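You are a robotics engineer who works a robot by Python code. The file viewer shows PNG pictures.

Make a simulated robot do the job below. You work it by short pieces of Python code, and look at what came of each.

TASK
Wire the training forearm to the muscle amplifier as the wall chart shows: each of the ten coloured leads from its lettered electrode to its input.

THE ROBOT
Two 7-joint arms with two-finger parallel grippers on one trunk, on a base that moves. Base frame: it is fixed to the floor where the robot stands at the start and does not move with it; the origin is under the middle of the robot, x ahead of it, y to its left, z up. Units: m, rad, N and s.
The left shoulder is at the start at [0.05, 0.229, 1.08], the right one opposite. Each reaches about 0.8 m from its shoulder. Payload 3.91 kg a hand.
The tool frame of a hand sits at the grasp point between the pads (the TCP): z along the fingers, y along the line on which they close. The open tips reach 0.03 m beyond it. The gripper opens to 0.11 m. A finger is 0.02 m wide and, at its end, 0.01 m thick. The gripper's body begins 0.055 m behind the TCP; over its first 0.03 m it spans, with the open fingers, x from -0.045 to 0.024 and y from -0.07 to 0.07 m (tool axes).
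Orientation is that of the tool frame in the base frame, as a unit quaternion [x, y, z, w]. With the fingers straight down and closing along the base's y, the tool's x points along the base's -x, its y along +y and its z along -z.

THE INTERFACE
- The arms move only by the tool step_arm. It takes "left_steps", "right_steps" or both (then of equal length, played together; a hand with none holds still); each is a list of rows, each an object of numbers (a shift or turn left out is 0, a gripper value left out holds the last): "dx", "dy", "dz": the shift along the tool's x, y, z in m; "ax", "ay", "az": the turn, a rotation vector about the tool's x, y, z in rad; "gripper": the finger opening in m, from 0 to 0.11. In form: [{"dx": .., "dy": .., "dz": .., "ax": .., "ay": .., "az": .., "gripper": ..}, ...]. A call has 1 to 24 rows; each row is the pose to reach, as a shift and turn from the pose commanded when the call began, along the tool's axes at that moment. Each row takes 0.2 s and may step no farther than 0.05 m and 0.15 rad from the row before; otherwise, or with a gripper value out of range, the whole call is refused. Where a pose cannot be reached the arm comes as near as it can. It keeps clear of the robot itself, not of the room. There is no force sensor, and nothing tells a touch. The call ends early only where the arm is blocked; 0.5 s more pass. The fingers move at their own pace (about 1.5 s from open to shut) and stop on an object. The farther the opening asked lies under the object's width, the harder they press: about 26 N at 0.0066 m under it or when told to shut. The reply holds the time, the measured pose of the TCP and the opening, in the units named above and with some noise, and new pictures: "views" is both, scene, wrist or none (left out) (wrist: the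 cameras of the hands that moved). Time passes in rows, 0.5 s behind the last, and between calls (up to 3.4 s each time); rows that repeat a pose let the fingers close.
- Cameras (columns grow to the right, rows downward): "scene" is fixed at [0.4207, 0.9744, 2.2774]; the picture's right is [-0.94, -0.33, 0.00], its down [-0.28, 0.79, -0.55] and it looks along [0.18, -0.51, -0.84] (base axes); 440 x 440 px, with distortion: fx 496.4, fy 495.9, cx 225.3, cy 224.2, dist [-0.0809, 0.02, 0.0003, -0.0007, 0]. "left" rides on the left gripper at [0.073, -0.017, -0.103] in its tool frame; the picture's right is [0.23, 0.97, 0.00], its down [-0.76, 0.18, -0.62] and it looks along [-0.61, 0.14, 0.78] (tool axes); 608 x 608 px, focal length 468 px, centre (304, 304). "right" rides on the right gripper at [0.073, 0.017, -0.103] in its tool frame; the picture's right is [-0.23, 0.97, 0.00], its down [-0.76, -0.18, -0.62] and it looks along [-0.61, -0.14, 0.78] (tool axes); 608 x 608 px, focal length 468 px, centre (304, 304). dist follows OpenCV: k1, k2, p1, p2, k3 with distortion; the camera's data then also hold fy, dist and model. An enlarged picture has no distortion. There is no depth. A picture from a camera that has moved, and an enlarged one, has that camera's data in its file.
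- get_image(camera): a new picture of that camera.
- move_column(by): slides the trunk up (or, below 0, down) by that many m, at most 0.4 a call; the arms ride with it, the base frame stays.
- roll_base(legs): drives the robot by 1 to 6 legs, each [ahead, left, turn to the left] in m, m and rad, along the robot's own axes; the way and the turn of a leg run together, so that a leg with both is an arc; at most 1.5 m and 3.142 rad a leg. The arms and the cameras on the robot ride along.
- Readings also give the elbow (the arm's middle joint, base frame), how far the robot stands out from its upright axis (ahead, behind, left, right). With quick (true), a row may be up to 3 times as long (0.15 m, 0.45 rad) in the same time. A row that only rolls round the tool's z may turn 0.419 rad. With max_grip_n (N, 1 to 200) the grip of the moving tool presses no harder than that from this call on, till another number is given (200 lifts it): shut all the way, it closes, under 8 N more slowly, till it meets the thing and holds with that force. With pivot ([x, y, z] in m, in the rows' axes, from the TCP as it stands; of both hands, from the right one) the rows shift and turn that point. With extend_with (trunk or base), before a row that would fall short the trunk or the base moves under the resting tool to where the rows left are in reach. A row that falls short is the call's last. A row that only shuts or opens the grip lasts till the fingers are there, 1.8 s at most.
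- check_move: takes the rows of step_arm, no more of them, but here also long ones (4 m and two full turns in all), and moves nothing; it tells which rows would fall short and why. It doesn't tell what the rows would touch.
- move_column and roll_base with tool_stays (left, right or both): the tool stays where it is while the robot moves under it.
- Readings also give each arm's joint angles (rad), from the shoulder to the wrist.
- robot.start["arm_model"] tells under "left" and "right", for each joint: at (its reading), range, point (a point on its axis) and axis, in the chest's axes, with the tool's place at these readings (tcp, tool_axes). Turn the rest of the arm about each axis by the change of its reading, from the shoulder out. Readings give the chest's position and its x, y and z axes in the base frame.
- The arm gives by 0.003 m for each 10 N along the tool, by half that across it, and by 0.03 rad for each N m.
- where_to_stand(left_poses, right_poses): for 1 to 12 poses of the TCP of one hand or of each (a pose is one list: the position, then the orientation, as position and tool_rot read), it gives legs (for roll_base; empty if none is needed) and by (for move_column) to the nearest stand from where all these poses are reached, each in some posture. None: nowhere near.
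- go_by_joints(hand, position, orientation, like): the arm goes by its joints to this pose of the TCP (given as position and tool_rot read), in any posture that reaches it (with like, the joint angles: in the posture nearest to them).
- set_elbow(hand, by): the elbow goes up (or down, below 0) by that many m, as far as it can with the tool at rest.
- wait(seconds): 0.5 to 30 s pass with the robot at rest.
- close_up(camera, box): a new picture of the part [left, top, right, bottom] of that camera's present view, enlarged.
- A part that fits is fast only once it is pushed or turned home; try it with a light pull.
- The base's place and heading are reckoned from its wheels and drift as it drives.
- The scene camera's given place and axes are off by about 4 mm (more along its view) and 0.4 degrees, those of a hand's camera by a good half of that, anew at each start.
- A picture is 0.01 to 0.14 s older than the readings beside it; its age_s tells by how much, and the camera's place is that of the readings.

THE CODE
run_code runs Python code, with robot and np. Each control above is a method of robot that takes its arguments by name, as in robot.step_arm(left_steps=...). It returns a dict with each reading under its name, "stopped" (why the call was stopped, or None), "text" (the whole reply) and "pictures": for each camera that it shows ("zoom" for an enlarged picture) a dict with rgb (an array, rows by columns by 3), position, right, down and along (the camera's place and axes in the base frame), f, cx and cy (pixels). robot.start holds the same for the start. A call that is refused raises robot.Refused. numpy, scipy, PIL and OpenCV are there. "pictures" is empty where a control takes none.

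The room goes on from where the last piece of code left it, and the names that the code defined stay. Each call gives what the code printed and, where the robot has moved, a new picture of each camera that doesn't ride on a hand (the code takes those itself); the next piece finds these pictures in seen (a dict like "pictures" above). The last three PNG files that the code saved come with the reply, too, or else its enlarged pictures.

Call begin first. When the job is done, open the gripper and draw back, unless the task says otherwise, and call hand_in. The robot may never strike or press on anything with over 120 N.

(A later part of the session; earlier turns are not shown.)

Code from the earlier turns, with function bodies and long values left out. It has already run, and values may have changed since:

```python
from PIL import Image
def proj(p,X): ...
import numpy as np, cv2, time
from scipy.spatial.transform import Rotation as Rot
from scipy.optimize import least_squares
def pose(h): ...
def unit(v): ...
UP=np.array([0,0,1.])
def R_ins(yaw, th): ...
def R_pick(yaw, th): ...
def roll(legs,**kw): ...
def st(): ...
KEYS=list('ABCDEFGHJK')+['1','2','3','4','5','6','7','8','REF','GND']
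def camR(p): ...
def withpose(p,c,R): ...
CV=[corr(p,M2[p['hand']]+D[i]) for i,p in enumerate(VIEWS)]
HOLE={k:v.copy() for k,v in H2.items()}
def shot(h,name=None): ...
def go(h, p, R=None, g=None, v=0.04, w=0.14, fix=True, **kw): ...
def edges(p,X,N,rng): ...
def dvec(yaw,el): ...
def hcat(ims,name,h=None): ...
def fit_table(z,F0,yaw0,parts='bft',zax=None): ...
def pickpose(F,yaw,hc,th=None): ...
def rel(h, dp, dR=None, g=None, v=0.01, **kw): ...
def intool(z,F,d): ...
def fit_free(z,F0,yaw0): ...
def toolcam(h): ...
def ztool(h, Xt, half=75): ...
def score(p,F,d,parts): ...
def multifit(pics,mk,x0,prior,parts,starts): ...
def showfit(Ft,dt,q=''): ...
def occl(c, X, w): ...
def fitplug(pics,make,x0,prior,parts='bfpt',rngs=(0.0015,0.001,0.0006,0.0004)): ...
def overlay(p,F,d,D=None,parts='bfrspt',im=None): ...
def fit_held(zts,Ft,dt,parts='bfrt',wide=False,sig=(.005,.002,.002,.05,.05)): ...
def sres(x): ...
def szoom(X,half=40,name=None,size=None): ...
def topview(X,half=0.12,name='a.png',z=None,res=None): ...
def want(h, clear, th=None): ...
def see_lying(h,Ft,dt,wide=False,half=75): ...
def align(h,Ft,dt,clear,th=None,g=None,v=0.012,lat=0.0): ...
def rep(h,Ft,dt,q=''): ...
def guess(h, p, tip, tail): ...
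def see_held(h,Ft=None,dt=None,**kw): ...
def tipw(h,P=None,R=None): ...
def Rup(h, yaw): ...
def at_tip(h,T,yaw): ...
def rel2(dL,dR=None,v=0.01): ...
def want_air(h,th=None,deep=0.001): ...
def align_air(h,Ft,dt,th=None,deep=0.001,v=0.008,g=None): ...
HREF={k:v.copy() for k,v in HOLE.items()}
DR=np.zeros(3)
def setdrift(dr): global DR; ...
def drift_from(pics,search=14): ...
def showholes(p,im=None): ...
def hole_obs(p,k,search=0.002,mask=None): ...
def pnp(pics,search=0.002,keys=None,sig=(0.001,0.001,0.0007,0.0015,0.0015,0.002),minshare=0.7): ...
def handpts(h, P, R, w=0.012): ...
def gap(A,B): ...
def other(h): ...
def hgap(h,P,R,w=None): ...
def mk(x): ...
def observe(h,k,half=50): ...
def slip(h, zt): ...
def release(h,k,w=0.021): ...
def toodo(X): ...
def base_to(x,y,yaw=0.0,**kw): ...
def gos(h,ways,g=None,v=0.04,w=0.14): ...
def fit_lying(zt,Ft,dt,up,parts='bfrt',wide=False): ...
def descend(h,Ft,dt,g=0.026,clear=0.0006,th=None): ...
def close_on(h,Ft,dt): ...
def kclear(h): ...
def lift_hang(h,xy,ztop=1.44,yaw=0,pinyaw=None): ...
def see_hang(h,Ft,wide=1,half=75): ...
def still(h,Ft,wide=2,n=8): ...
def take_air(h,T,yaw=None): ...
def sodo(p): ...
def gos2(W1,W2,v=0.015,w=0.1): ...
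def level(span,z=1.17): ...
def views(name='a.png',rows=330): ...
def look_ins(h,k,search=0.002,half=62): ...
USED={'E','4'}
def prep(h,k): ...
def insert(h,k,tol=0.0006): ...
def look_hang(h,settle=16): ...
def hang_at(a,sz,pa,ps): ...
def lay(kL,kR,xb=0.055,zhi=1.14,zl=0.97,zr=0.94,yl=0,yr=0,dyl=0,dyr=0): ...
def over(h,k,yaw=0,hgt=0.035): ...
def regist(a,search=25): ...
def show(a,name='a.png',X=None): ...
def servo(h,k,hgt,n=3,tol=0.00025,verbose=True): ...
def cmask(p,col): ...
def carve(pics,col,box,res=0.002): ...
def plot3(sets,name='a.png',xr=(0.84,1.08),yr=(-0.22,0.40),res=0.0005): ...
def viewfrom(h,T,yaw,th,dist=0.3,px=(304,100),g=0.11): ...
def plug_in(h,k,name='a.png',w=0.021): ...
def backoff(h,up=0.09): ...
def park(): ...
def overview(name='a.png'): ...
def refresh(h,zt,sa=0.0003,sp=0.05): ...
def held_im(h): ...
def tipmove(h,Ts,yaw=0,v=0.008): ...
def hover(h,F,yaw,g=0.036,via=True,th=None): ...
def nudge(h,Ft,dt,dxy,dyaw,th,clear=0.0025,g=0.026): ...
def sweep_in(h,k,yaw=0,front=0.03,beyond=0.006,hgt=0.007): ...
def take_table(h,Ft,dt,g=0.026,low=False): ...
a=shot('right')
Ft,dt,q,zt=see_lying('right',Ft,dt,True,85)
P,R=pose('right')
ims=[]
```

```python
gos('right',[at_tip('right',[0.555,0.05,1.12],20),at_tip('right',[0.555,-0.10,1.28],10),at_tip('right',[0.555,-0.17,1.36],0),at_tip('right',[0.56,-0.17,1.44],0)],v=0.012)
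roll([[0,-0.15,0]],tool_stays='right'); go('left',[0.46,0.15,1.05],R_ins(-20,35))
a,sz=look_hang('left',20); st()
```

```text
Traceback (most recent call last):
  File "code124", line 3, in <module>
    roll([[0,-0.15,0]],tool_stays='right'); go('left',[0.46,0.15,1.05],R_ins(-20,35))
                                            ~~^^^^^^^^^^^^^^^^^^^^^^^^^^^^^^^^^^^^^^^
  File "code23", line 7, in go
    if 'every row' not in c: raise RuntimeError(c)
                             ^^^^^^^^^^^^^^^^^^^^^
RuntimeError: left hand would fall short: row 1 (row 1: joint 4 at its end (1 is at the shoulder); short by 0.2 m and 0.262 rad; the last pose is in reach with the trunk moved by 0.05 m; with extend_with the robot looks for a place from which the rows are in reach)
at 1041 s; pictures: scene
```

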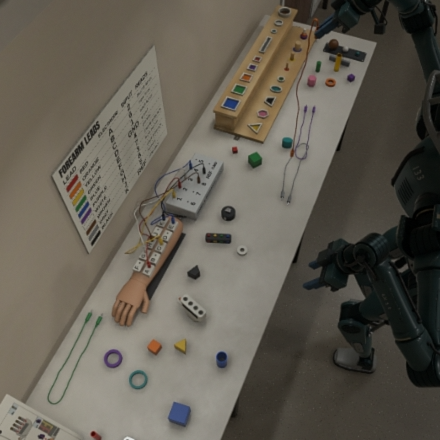

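```python
gos('left',[([0.55,0.33,1.12],R_ins(0,30)),([0.53,0.10,1.05],R_ins(-20,35))])
a,sz=look_hang('left',18); st()
```

```text
left [ 0.4664 -0.1131  0.9802] w 0.1001 q [ 1.53  0.05 -1.86  1.98  0.73 -1.34  1.7 ] el [0.4543 0.2123 1.2087]
right [ 0.5419 -0.1657  1.4892] w 0.0105 q [ 2.46  0.49 -1.44  1.32  1.72 -1.84  0.85] el [ 0.313  -0.3701  1.447 ]
base [0.0894, -0.0103, -0.003] chest [0.0919, -0.0109, 1.2271] out [0.477, 0.295, 0.295, 0.425] t 1063.9
at 1064 s; pictures: scene, a.png
```

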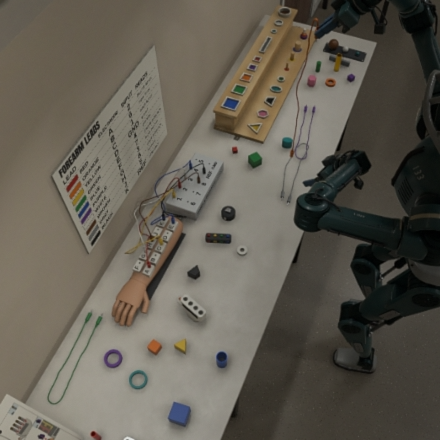

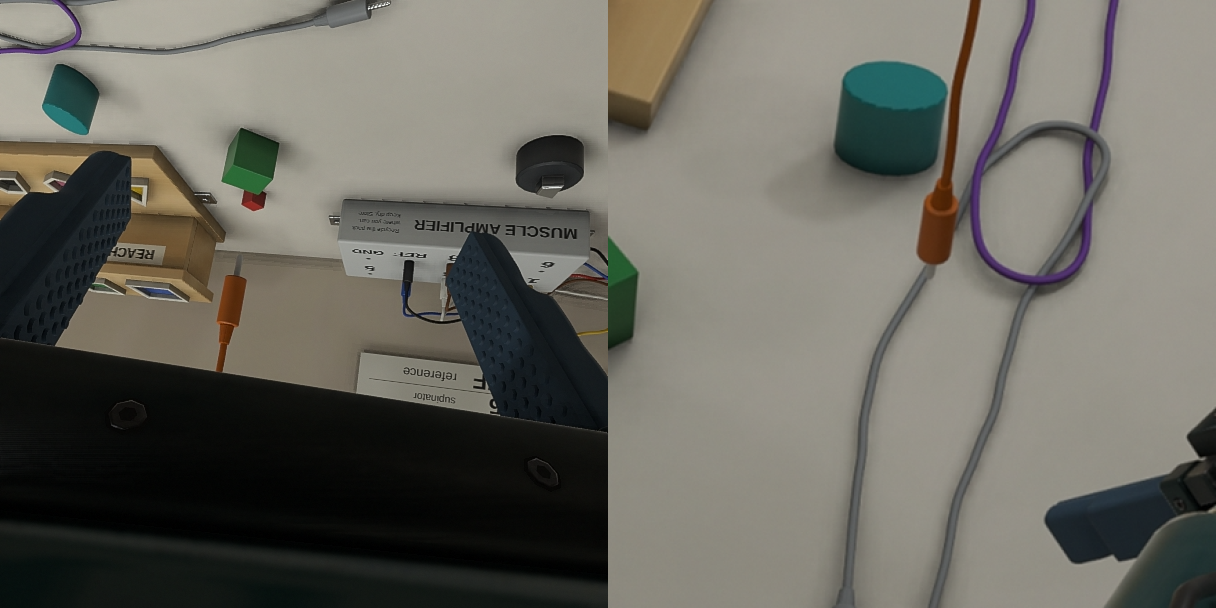

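```python
T=hang_at(a,sz,(239,256),(930,279))
ims=take_air('left',T); hcat(ims,'b.png',300)
level(0.29,1.19); base_to(0.09,0.16); base_to(0.28,0.16)
lay('B','6',zhi=1.17,xb=0.06,dyl=0.01,dyr=-0.01,zl=0.98,zr=0.96)
H=HOLE['6']; T=tipw('right'); tipmove('right',[[H[0]-0.01,H[1],T[2]],H+[-0.01,0,0.04]],v=0.012); a=shot('right'); regist(a,22); show(a)
```

```text
[ 0.5806 -0.1859  0.934 ] [0.0007, 0.0007]
F [-18.47  -1.16  65.38] theta 37.96 side 0.15 tip [-10.16  -1.13  76.02] {'inl': 1.0, 'med': 0.033, 'n': 45, 'rb': 0.039}
F [ 7.21 -1.26 40.66] theta 37.59 side -0.14 tip [15.45 -1.3  51.35] {'inl': 1.0, 'med': 0.036, 'n': 45, 'rb': 0.073}
width 0.01
left refresh ax 0.03 lat 0.38 side -0.26 pivot -0.04 {'inl': 1.0, 'med': 0.039, 'n': 31}
drift [-0.0052 -0.0125 -0.0051] ['6', '7'] rms 0.48
at 1100 s; pictures: scene, b.png, a.png
```

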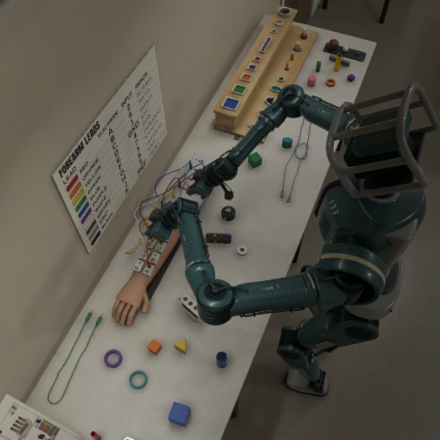

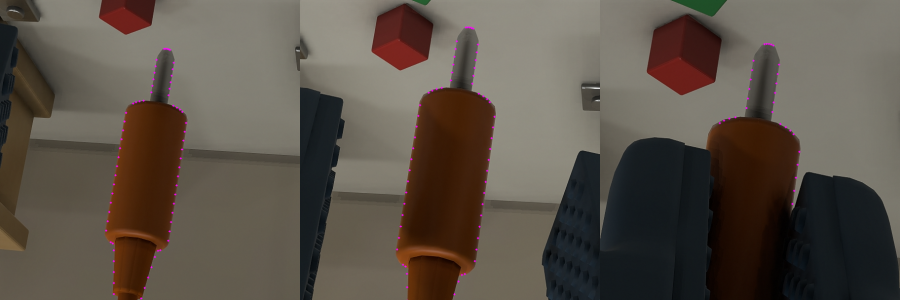

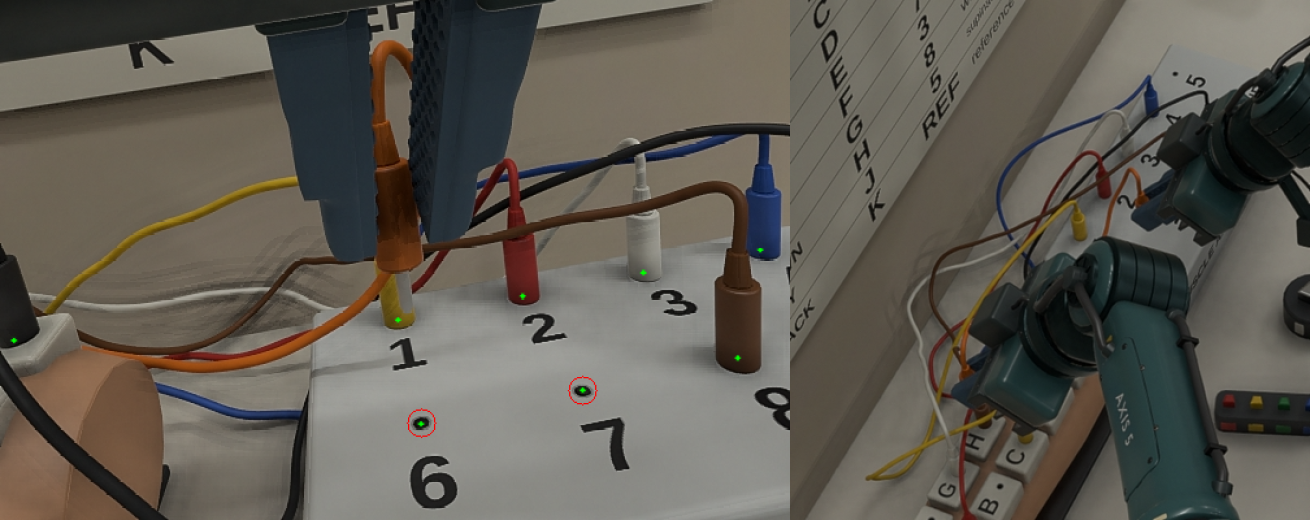

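```python
plug_in('right','6'); backoff('right'); go('right',[0.72,-0.15,1.08],R_ins(10,30))
H=HOLE['B']; T=tipw('left'); tipmove('left',[[H[0]-0.03,H[1],T[2]],H+[-0.03,0,0.04]],v=0.012); a=shot('left'); regist(a,14); show(a,'b.png')
```

```text
[-6.88 -0.12 40.82] {'seen': ['6', '7'], 'x': array([-0.48,  0.05,  0.2 , -0.93,  0.06,  1.21]), 'rms': 0.114, 'rad': np.float64(2.23)}
right refresh ax 0.36 lat 0.05 side 0.05 pivot 2.66 {'inl': 1.0, 'med': 0.026, 'n': 27}
6 start [ 0.2 -0.5  2.1] | -3.4>-2.8 (1.2,-0.0) n1 s0.1 | -8.4>-5.8 (1.9,-0.4) n1 s0.1 | -13.4>-8.8 (0.7,0.1) n1 s0.0 | -16.4>-10.4 (1.8,-0.5) n1 s0.0 | -19.4>-13.4 (0.9,-0.1) n1 s0.1 | -21.0>-14.5 (1.2,-0.2) n1 s0.3 | -22.6>-14.4 (0.8,-0.0) n1 s0.4 | pull -14.4
drift [ 0.0009 -0.0135 -0.0053] ['B', 'D', 'F', 'J'] rms 0.81
at 1119 s; pictures: scene, a.png, b.png
```

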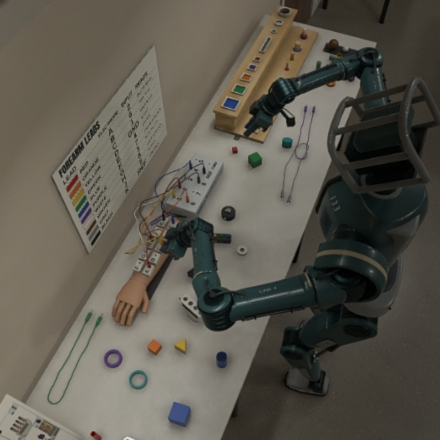

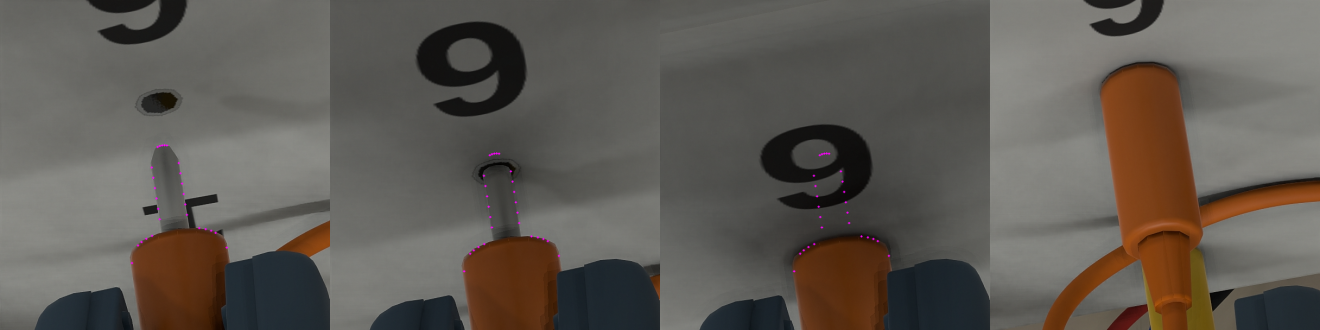

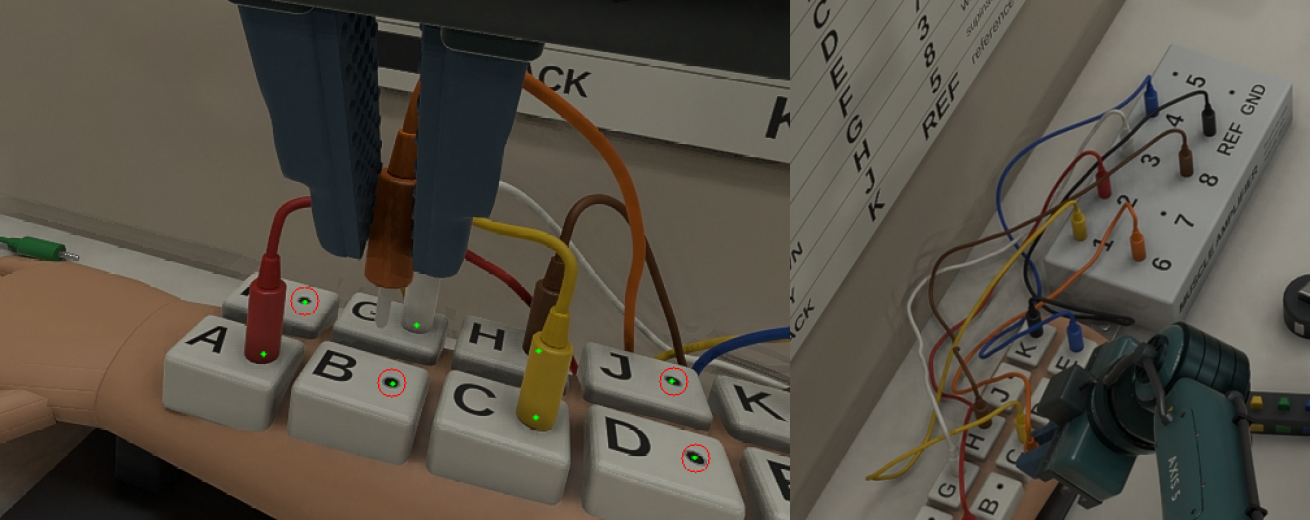

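```python
a=sweep_in('left','B',front=0.03,beyond=0.002); i0=showholes(a)[:330][::-1,::-1]
plug_in('left','B'); i1=showholes(shot('left'))[:330][::-1,::-1]; hcat([i0,i1],'b.png')
```

```text
[ 2.13 -0.5   7.34] {'seen': ['B', 'D', 'F', 'J', 'Bz'], 'x': array([ 2.33, -0.34,  0.23, -1.58, -0.88,  7.55]), 'rms': 0.059, 'rad': np.float64(2.21)}
left refresh ax -0.15 lat -0.04 side 0.14 pivot 1.10 {'inl': 1.0, 'med': 0.044, 'n': 31}
B start [-0.1  0.3  2.1] | -3.4>-3.5 (0.4,0.2) n2 s-0.1 | -8.4>-7.2 (0.5,0.0) n2 s-0.1 | -11.4>-8.8 (0.4,0.1) n2 s-0.1 | -14.4>-9.8 (0.4,0.1) n2 s-0.1 | -17.4>-12.8 (0.4,0.1) n2 s-0.1 | -20.4>-14.7 (0.5,0.1) n2 s-0.0 | -22.0>-14.7 (0.5,0.1) n2 s-0.0 | pull -14.8
at 1134 s; pictures: scene, a.png, b.png
```

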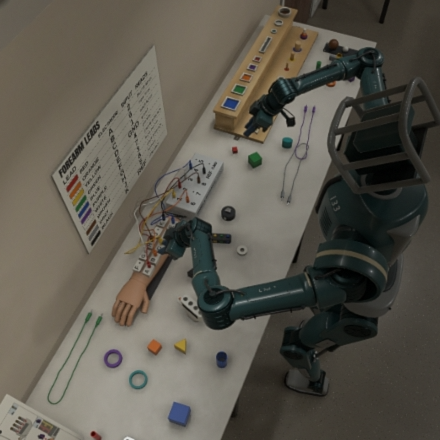

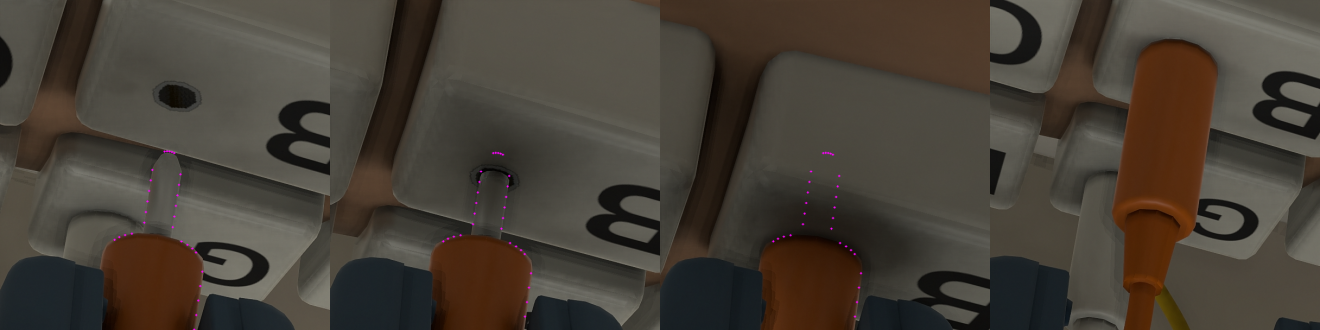

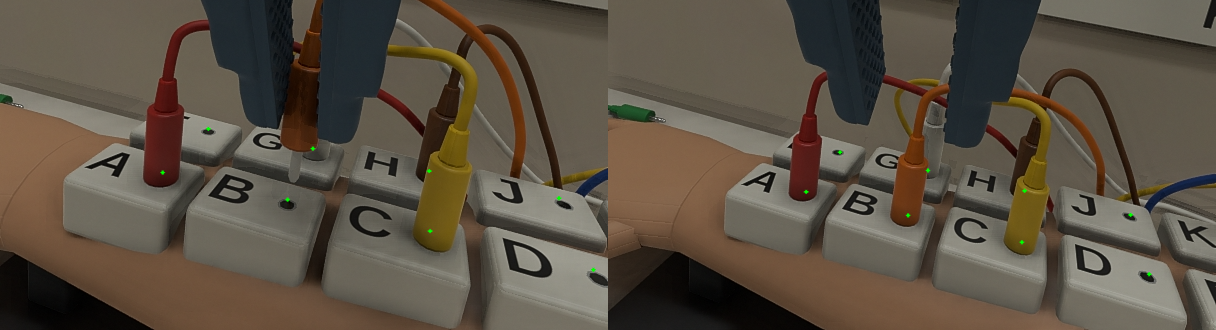

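```python
LRES=0.0002; ROW=unit((HREF['1']-HREF['5'])*[1,1,0]); ACR=np.cross(ROW,UP)
LOFF={k:(0.0195*ROW if k in 'ABCDEFGHJK' and len(k)==1 else -0.021*ACR) for k in KEYS}
def lpatch(p,C,n,Rz=np.eye(3)):
    g=np.arange(-n,n+1)*LRES; A,B=np.meshgrid(g,g,indexing='ij'); X=C+(A.ravel()[:,None]*ACR+B.ravel()[:,None]*ROW)@Rz.T
    uv=proj(p,X).reshape(2*n+1,2*n+1,2).astype(np.float32); H,W=p['rgb'].shape[:2]
    inside=(uv[...,0]>=0)&(uv[...,0]<W-1)&(uv[...,1]>=0)&(uv[...,1]<H-1)
    if '_g' not in p: p['_g']=p['rgb'].astype(np.float32).mean(2)
    return cv2.remap(p['_g'],uv[...,0],uv[...,1],cv2.INTER_CUBIC,borderMode=cv2.BORDER_REPLICATE),inside
NL=50; LREF={}
for k in KEYS:
    C=HREF[k]+LOFF[k]; cand=[]
    for c in CV:
        if np.dot(C-c['position'],c['along'])<0.05: continue
        w,ins=lpatch(c,C,NL)
        if ins.all() and np.percentile(w,60)>80 and k in c['det']: v=C-c['position']; cand.append((abs(v[2])/np.linalg.norm(v)**2,w))
    cand.sort(key=lambda t:-t[0]); ws=[(w-w.mean())/w.std() for s,w in cand[:4]]
    sc=[np.mean([(a*b).mean() for b in ws]) for a in ws]; best=ws[int(np.argmax(sc))]; LREF[k]=np.mean([w for w in ws if (w*best).mean()>0.93],0).astype(np.float32)
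def label_obs(p,k,search):
    Rz=Rot.from_rotvec([0,0,DR[2]]).as_matrix(); C=HOLE[k]+Rz@LOFF[k]
    if np.dot(C-p['position'],p['along'])<0.05: return None
    m=int(search/LRES)+2; w,ins=lpatch(p,C,NL+m,Rz)
    if not ins[m:-m,m:-m].all(): return None
    r=cv2.matchTemplate(cv2.GaussianBlur(w,(0,0),1.5),LREF[k],cv2.TM_CCOEFF_NORMED); i,j=np.unravel_index(r.argmax(),r.shape)
    if r.max()<0.9 or i in(0,2*m) or j in(0,2*m): return None
    sub=lambda a,b,c:0.5*(a-c)/(a-2*b+c)
    X=C+Rz@((i-m+sub(*r[i-1:i+2,j]))*LRES*ACR+(j-m+sub(*r[i,j-1:j+2]))*LRES*ROW); return C,proj(p,X)[0],r.max()
def pnp(pics,search=0.002,keys=None,sig=(0.0015,0.0015,0.0007,0.0015,0.0015,0.003),minshare=0.7):
    p0=pics[0]; c0=np.asarray(p0['position']); R0=camR(p0); x=np.zeros(6)
    def cams(x):
        c=c0+x[:3]; R=Rot.from_rotvec(x[3:]).as_matrix()@R0; return [withpose(p,c,R) for p in pics]
    for p in pics: p['_g']=p['rgb'].astype(np.float32).mean(2)
    for it in range(2):
        obs=[]; sr=search if it==0 else 0.001
        for i,p in enumerate(cams(x)):
            for k in keys if keys is not None else KEYS:
                o=hole_obs(p,k,sr)
                if o and o[2]>=minshare and 0.0016<o[1]<0.0026: obs.append((i,k+'z'*i,HOLE[k],o[0],0.00008))
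            if i==0:
                for k in KEYS:
                    o=label_obs(p,k,sr)
                    if o: obs.append((i,k.lower()+"'",o[0],o[1],0.00013))
        if not obs: return cams(x),{}
        def res(x):
            C=cams(x); r=np.concatenate([(proj(C[i],X)[0]-uv)/C[i]['f']*np.linalg.norm(X-c0)/sg for i,k,X,uv,sg in obs])
            return np.r_[np.sign(r)*np.sqrt(4*np.log1p(r*r/4)),x/np.array(sig)]
        s=least_squares(res,x,x_scale=0.001); x=s.x
    return cams(x),dict(seen=[o[1] for o in obs],x=np.round(x*1000,2),rms=round(float(np.sqrt(np.mean(s.fun[:-6]**2))),2))
for i in range(2):
    a=shot('left'); t=time.time(); (a2,),info=pnp([a],0.005,keys=[q for q in KEYS if q not in USED]); print(info,a2['position'],round(time.time()-t,2))
Image.fromarray(np.clip(np.vstack([np.hstack([LREF[k][::-1,::-1] for k in KEYS[i:i+10]]) for i in(0,10)])*50+150,0,255).astype(np.uint8)).save('a.png')
backoff('left'); park(); base_to(0.07,0.16); overview('b.png'); topview([0.56,-0.38],0.3,'c.png',res=0.0007)
```

```text
{'seen': ['D', 'F', 'J', "a'", "b'", "c'", "d'", "h'", "j'"], 'x': array([ 1.24, -2.27, -0.05, -0.66, -0.24,  7.26]), 'rms': 0.37} [0.7497 0.2616 0.963 ] 0.4
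{'seen': ['D', 'F', 'J', "a'", "b'", "c'", "d'", "h'", "j'"], 'x': array([ 1.23, -2.27, -0.05, -0.66, -0.24,  7.28]), 'rms': 0.37} [0.7497 0.2616 0.963 ] 0.4
at 1141 s; pictures: scene, a.png, b.png, c.png
```

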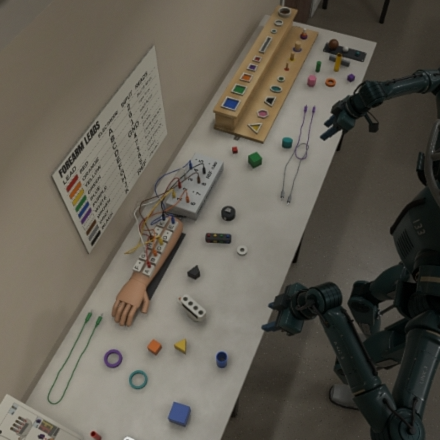

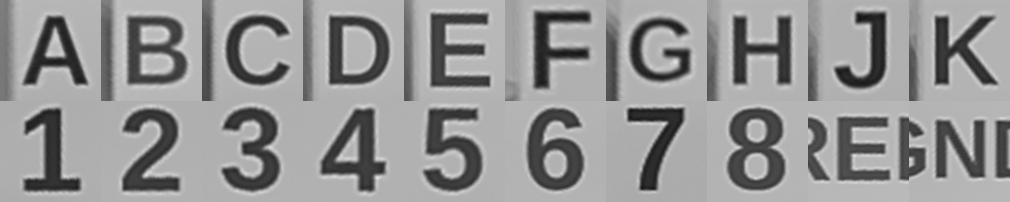

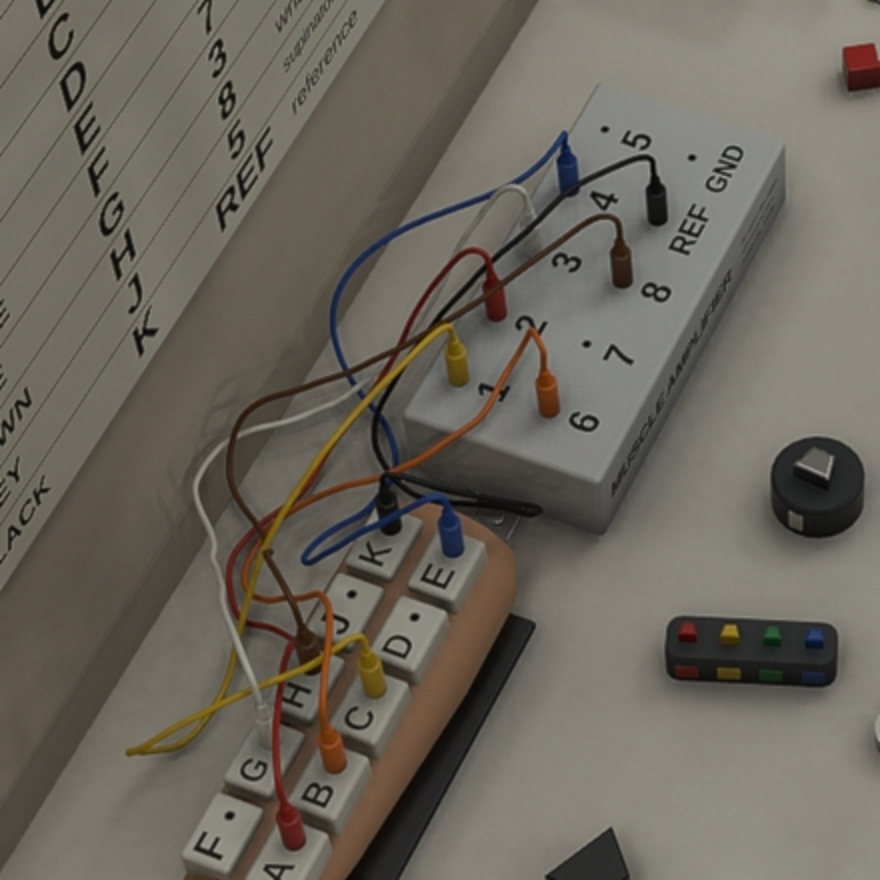

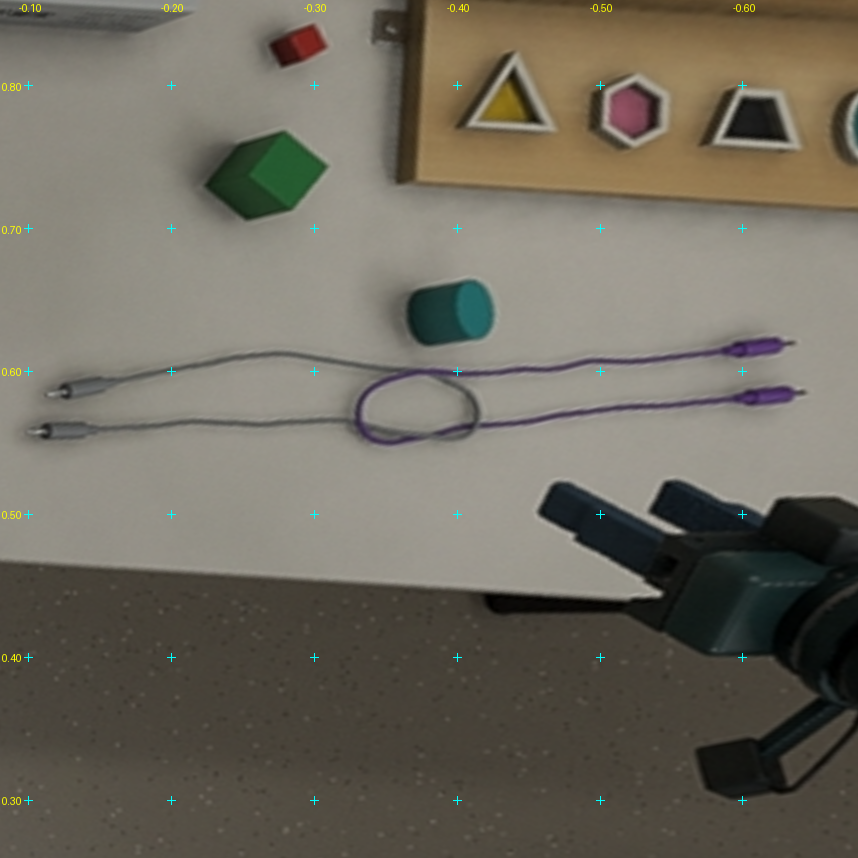

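```python
topview([0.57,-0.13],0.05,'b.png',res=0.00025)
base_to(0.14,-0.36)
def hover_px(h,F,yaw,**kw):
    try: return hover(h,F,yaw,**kw)
    except RuntimeError as ex:
        if 'poor' not in str(ex): raise
        print(ex); return None
r=hover_px('left',[0.5575,-0.1125],91)
if r: Ft,dt,q,zt=r; rep('left',Ft,dt); hcat([overlay(zt,Ft,dt),shot('left')['rgb']],'a.png',608)
st()
```

```text
{'inl': 0.96, 'med': 0.035, 'n': 45, 'rb': np.float64(0.062)}
clear 37.18 along 8.79 lat -0.84 yaw 0.02 
left [ 0.5598 -0.1615  0.8217] w 0.0363 q [ 1.28  0.19 -2.16  1.36  1.2  -1.79 -0.17] el [ 0.489  -0.0918  1.13  ]
right [ 0.5458 -0.6888  1.1395] w 0.0498 q [ 1.94  1.47 -1.66  2.29  1.4  -1.4   0.83] el [ 0.2379 -0.894   1.2474]
base [0.145, -0.3578, -0.008] chest [0.1464, -0.358, 1.2292] out [0.47, 0.295, 0.343, 0.598] t 1150.8
at 1151 s; pictures: scene, b.png, a.png
```

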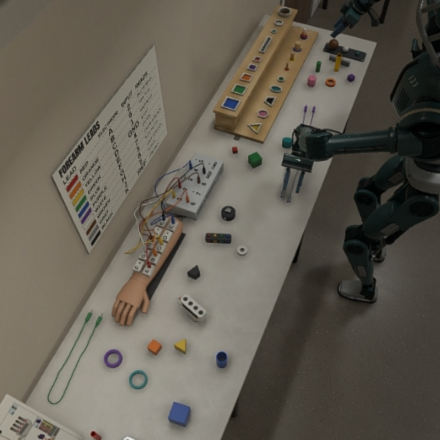

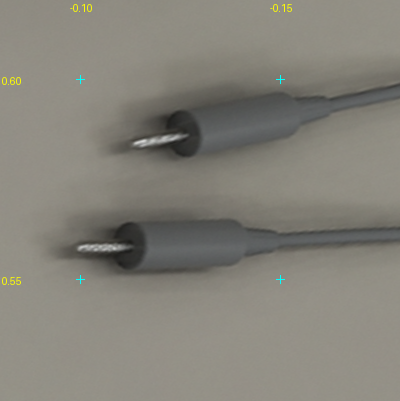

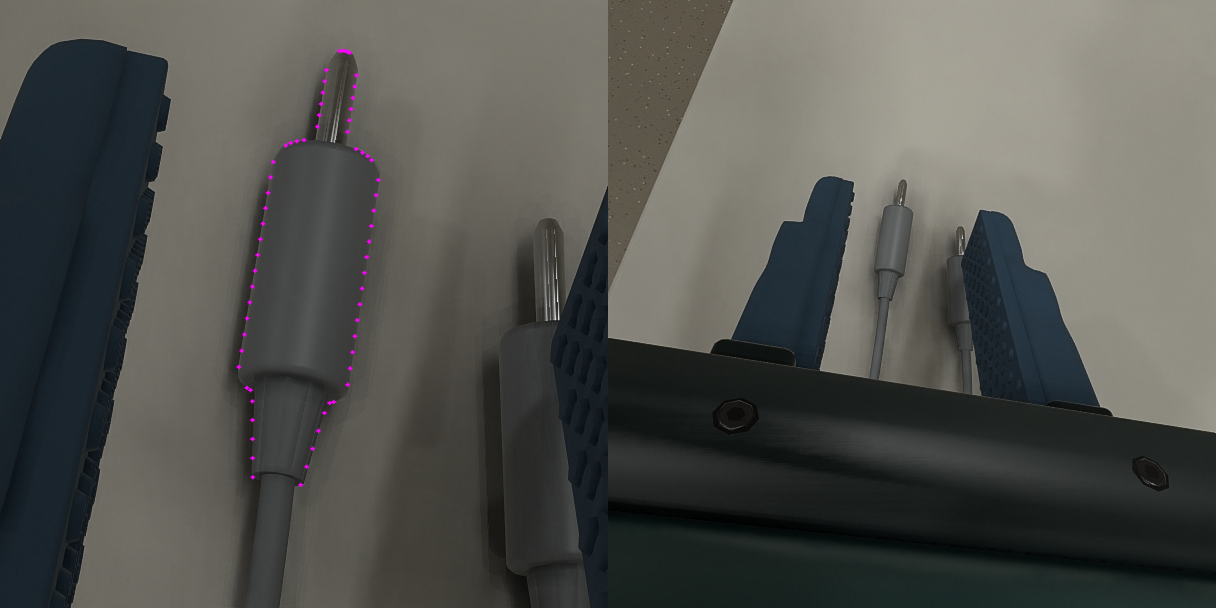

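```python
ims=take_table('left',Ft,dt,g=0.020); hcat(ims,'b.png',300)
P,R=pose('left'); gos('left',[(P+[0,0.05,0.05],R_pick(91,60))],v=0.008,w=0.08)
roll([[0,0.2,0]],tool_stays='left'); P,R=pose('left')
gos('left',[(P+[0,0.10,0.04],R_pick(91,75)),(P+[0,0.2,0.10],R_ins(-80,10))],v=0.008,w=0.08)
szoom([0.57,-0.28,0.78],55,'a.png',700)
```

```text
depth scale 0.9925 kin -1.9
clear 0.10 along -0.39 lat -0.53 yaw 0.27 {'inl': 1.0, 'med': 0.045, 'n': 41, 'rb': np.float64(0.037)}
width 0.0103
left refresh ax 0.07 lat 0.04 side -0.36 pivot -0.52 {'inl': 1.0, 'med': 0.022, 'n': 31}
at 1170 s; pictures: scene, b.png, a.png
```

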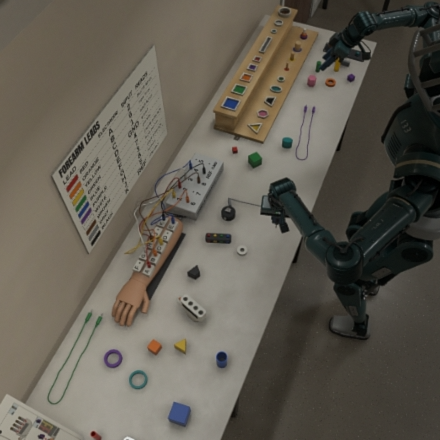

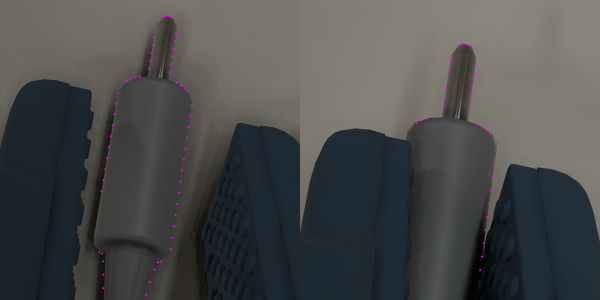

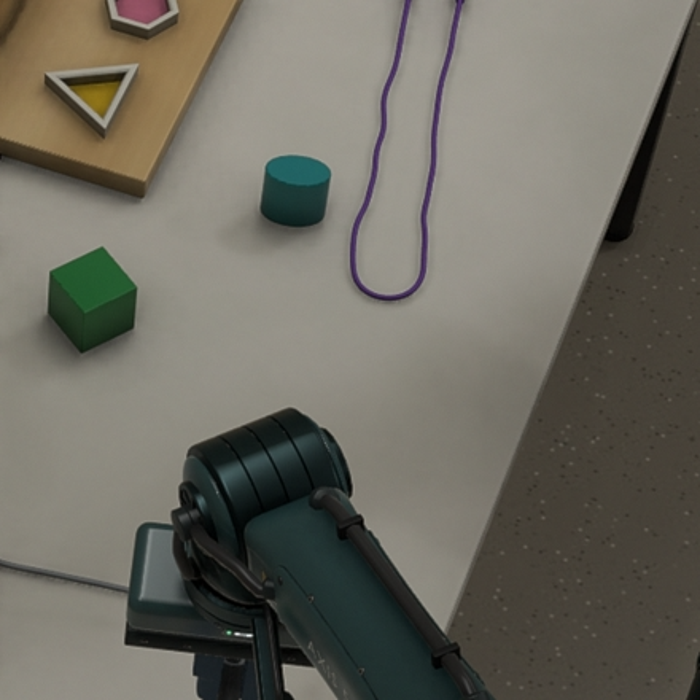

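```python
szoom([0.65,0.0,0.79],36,'a.png',700); Image.fromarray(shot('left')['rgb'][:400][::-1,::-1]).save('b.png'); st()
```

```text
left [0.5611 0.0951 0.9663] w 0.0103 q [ 1.47  1.14 -1.71  1.99  1.52 -1.22 -0.55] el [0.3507 0.3421 1.2137]
right [ 0.5478 -0.4931  1.1402] w 0.0498 q [ 1.93  1.47 -1.66  2.3   1.4  -1.39  0.83] el [ 0.2405 -0.6967  1.2492]
base [0.1481, -0.1598, -0.017] chest [0.1468, -0.1615, 1.2307] out [0.466, 0.295, 0.568, 0.598] t 1169.6
at 1170 s; pictures: a.png, b.png
```

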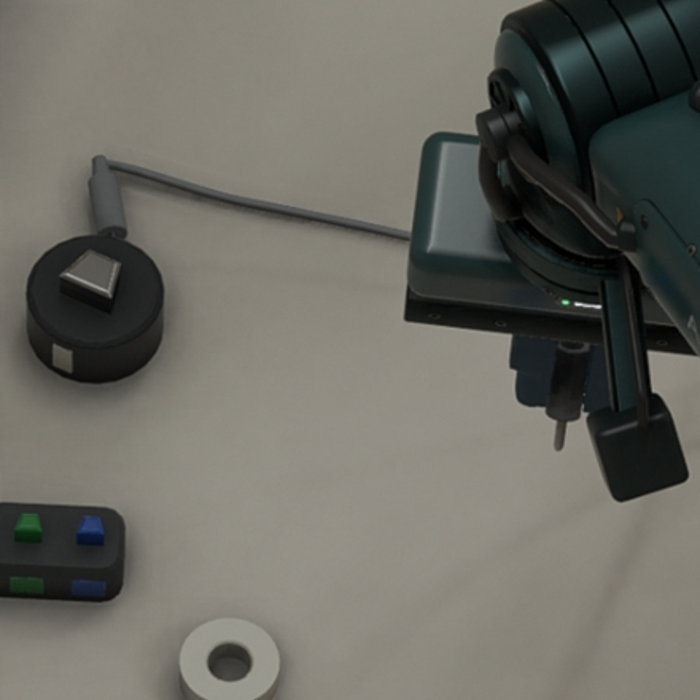

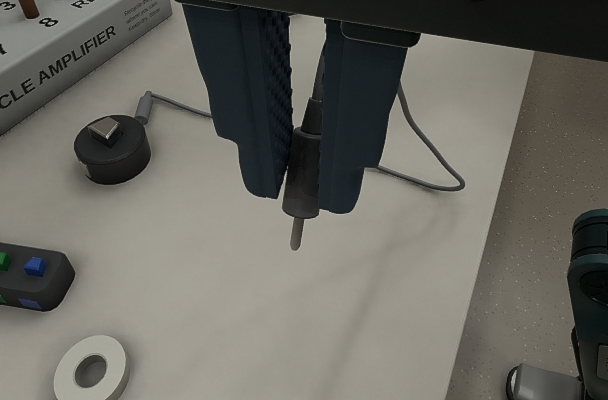

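```python
gos('left',[at_tip('left',[0.60,0.03,1.08],-45),at_tip('left',[0.67,-0.06,1.25],-20),at_tip('left',[0.69,-0.07,1.33],-10),at_tip('left',[0.67,-0.07,1.44],0)],v=0.012,w=0.1)
base_to(0.2,-0.2,tool_stays='left'); gos('right',[([0.62,-0.35,1.08],R_ins(10,35))])
a,sz=look_hang('right',20); st()
```

```text
left [ 0.6494 -0.0679  1.4886] w 0.0103 q [ 2.4   0.46 -1.35  1.34  1.66 -1.9   0.92] el [0.4481 0.1494 1.4498]
right [ 0.5732 -0.1228  0.9813] w 0.1001 q [ 1.47  0.12 -1.85  2.04  0.67 -1.37  1.66] el [ 0.5563 -0.4506  1.1984]
base [0.2033, -0.1941, -0.011] chest [0.1995, -0.1998, 1.2332] out [0.473, 0.295, 0.417, 0.313] t 1207.4
at 1207 s; pictures: scene, a.png
```

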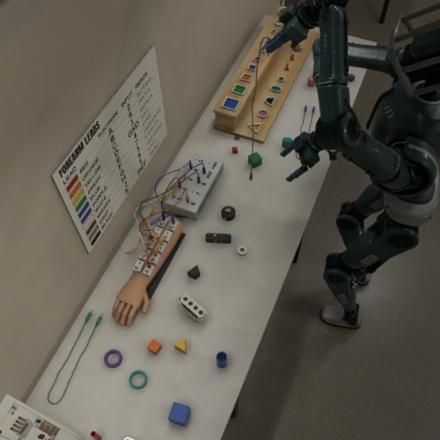

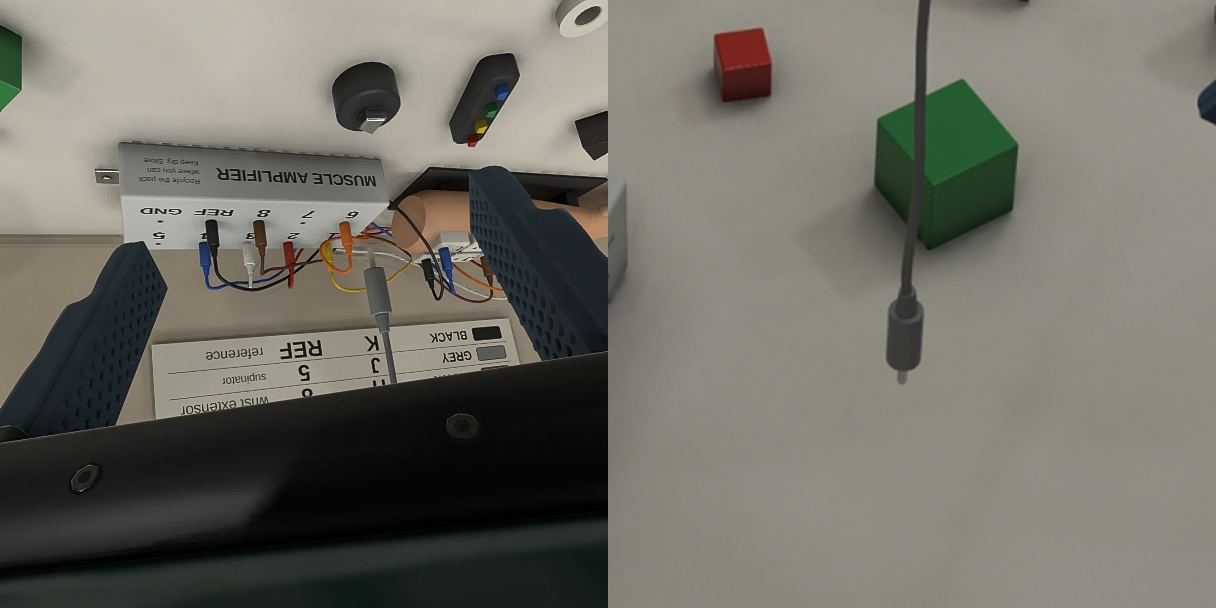

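```python
T=hang_at(a,sz,(370,247),(902,384))
ims=take_air('right',T); hcat(ims,'b.png',300)
level(0.35,1.18); base_to(0.2,0.02); base_to(0.28,0.02)
lay('J','5',zhi=1.14,xb=0.06,zl=0.98,zr=0.93)
H=HOLE['5']; T=tipw('right'); tipmove('right',[[H[0]-0.01,H[1],T[2]],H+[-0.01,0,0.035]],v=0.012); a=shot('right'); regist(a,22); show(a)
```

```text
[ 0.6877 -0.0486  0.9262] [0.0011, 0.0011]
F [-22.2   -0.44  65.73] theta 38.32 side -0.25 tip [-13.83  -0.5   76.32] {'inl': 0.98, 'med': 0.023, 'n': 45, 'rb': 0.029}
F [ 7.34 -1.13 40.7 ] theta 38.28 side -0.31 tip [15.7  -1.21 51.3 ] {'inl': 1.0, 'med': 0.033, 'n': 45, 'rb': 0.053}
width 0.0102
right refresh ax 0.04 lat -0.25 side -0.13 pivot -0.12 {'inl': 1.0, 'med': 0.02, 'n': 27}
drift [-0.0001 -0.0156 -0.0053] ['5'] rms 0.0
at 1239 s; pictures: scene, b.png, a.png
```

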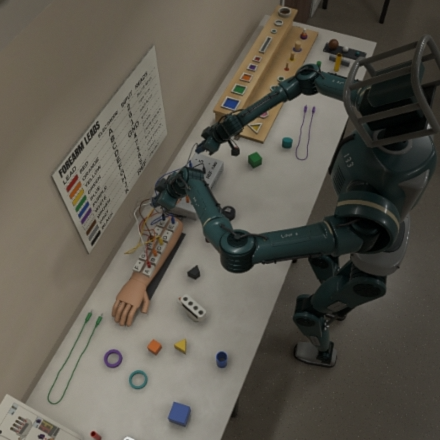

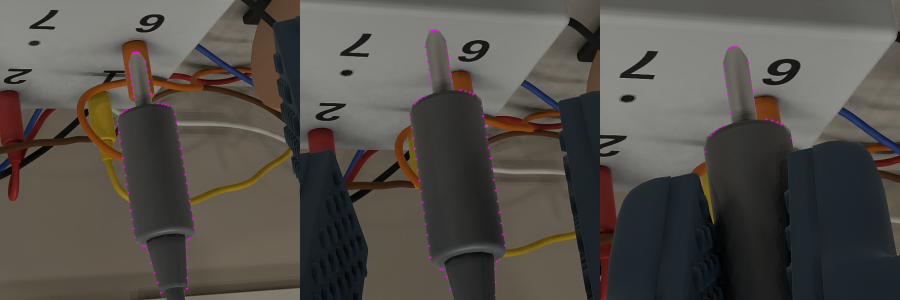

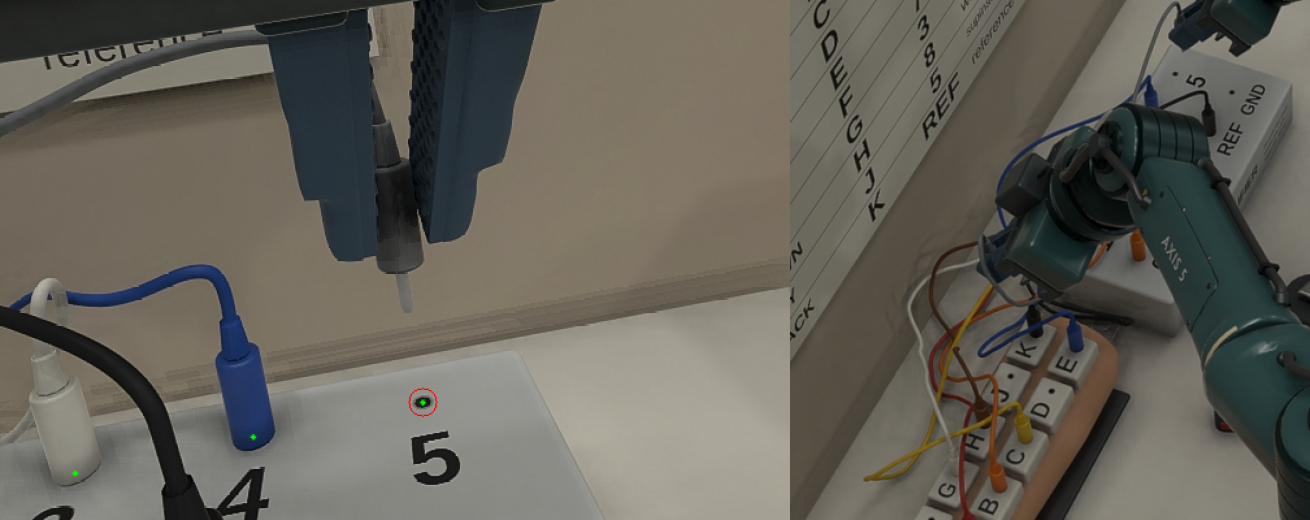

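```python
tipmove('right',[HOLE['5']+[0,0,0.03]],18)
plug_in('right','5'); backoff('right'); go('right',[0.72,-0.28,1.08],R_ins(10,30))
H=HOLE['J']; T=tipw('left'); tipmove('left',[[H[0]-0.04,H[1],T[2]],H+[-0.04,0,0.045]],v=0.012); a=shot('left'); regist(a,16); show(a,'b.png')
```

```text
[-2.44 -0.18 31.91] {'seen': ['5', "4'", "5'"], 'x': array([-1.48,  0.23,  0.8 , -0.55, -0.27,  3.86]), 'rms': 0.99}
right refresh ax 0.21 lat -0.08 side 0.07 pivot 0.57 {'inl': 1.0, 'med': 0.031, 'n': 27}
5 start [-0.1 -0.2  1.6] | -3.9>-2.6 (0.2,0.0) n3 s0.0 | -8.9>-6.2 (0.1,0.0) n3 s0.0 | -13.9>-5.9 (1.6,-0.0) n0 s-0.0 | -18.9>-13.4 (0.4,0.2) n3 s0.1 | -20.5>-14.4 (0.6,0.3) n3 s0.0 | -22.1>-14.3 (0.6,0.3) n3 s0.0 | pull -14.3
drift [ 0.0076 -0.0152 -0.0059] ['D', 'F', 'J'] rms 1.25
at 1260 s; pictures: scene, a.png, b.png
```

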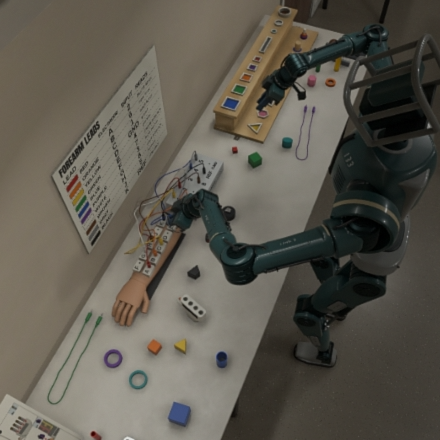

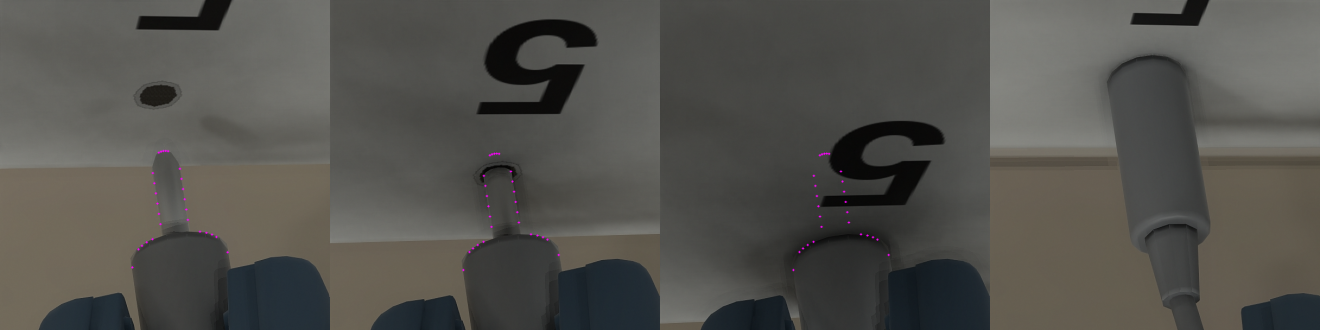

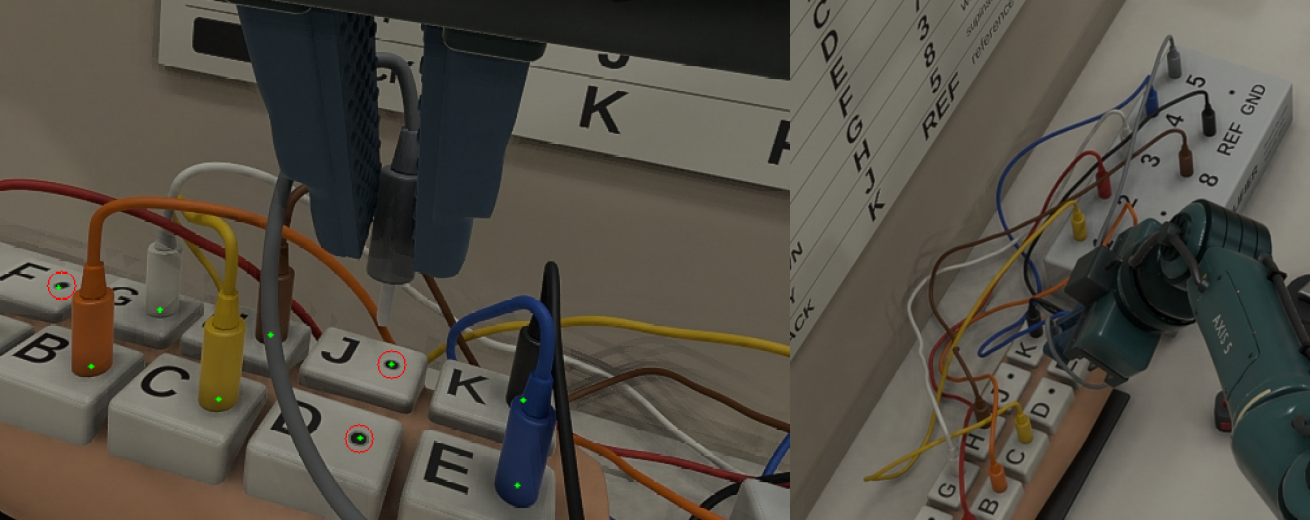

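```python
gos('left',[at_tip('left',[0.89,0.19,1.0],0),at_tip('left',[0.86,0.20,1.07],-55)],v=0.012,w=0.08)
a=shot('left'); b=viewfrom('right',[0.9,0.12,1.0],55,60,0.38,(304,140)); hcat([a['rgb'][:400][::-1,::-1],b['rgb'][:400][::-1,::-1]],'a.png'); szoom([0.9,0.05,0.95],60,'b.png',600)
```

```text
at 1268 s; pictures: scene, a.png, b.png
```

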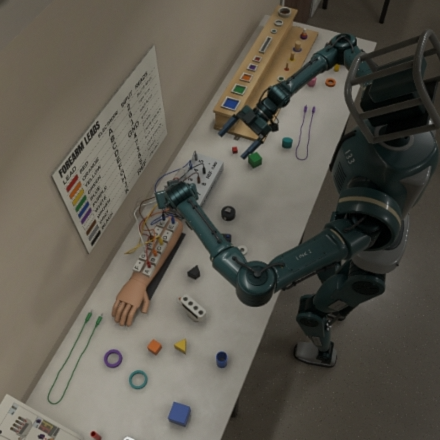

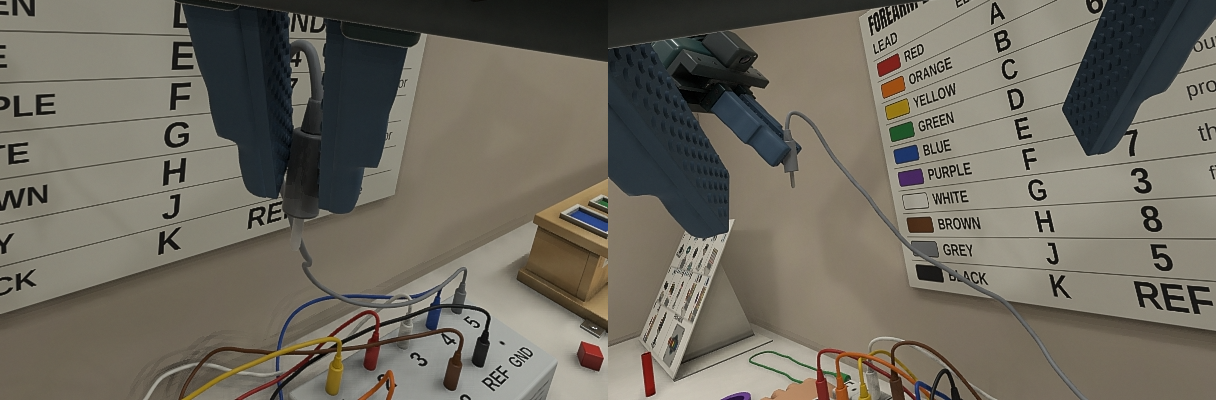

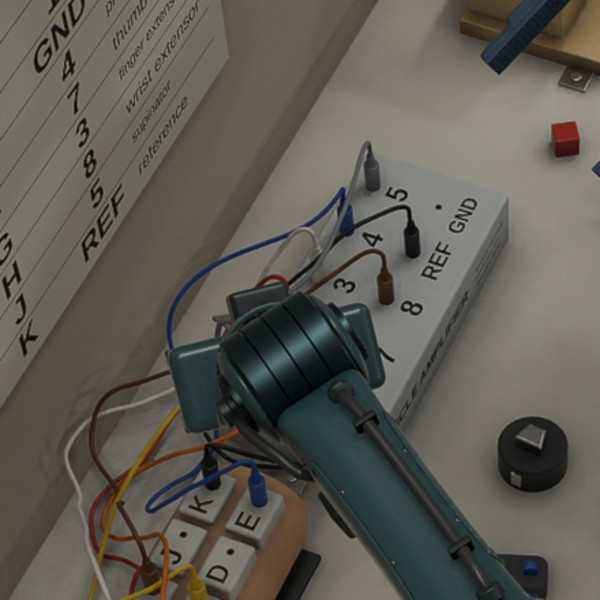

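```python
go('right',[0.72,-0.28,1.08],R_ins(10,30),g=0.05)
H=HOLE['J']
gos('left',[at_tip('left',[0.995,0.17,1.07],-35),at_tip('left',[1.0,0.18,0.97],-20),at_tip('left',[H[0]-0.03,H[1],0.96],-10),at_tip('left',H+[-0.035,0,0.045],-5)],v=0.012,w=0.08)
a=shot('left'); show(a)
```

```text
at 1278 s; pictures: scene, a.png
```

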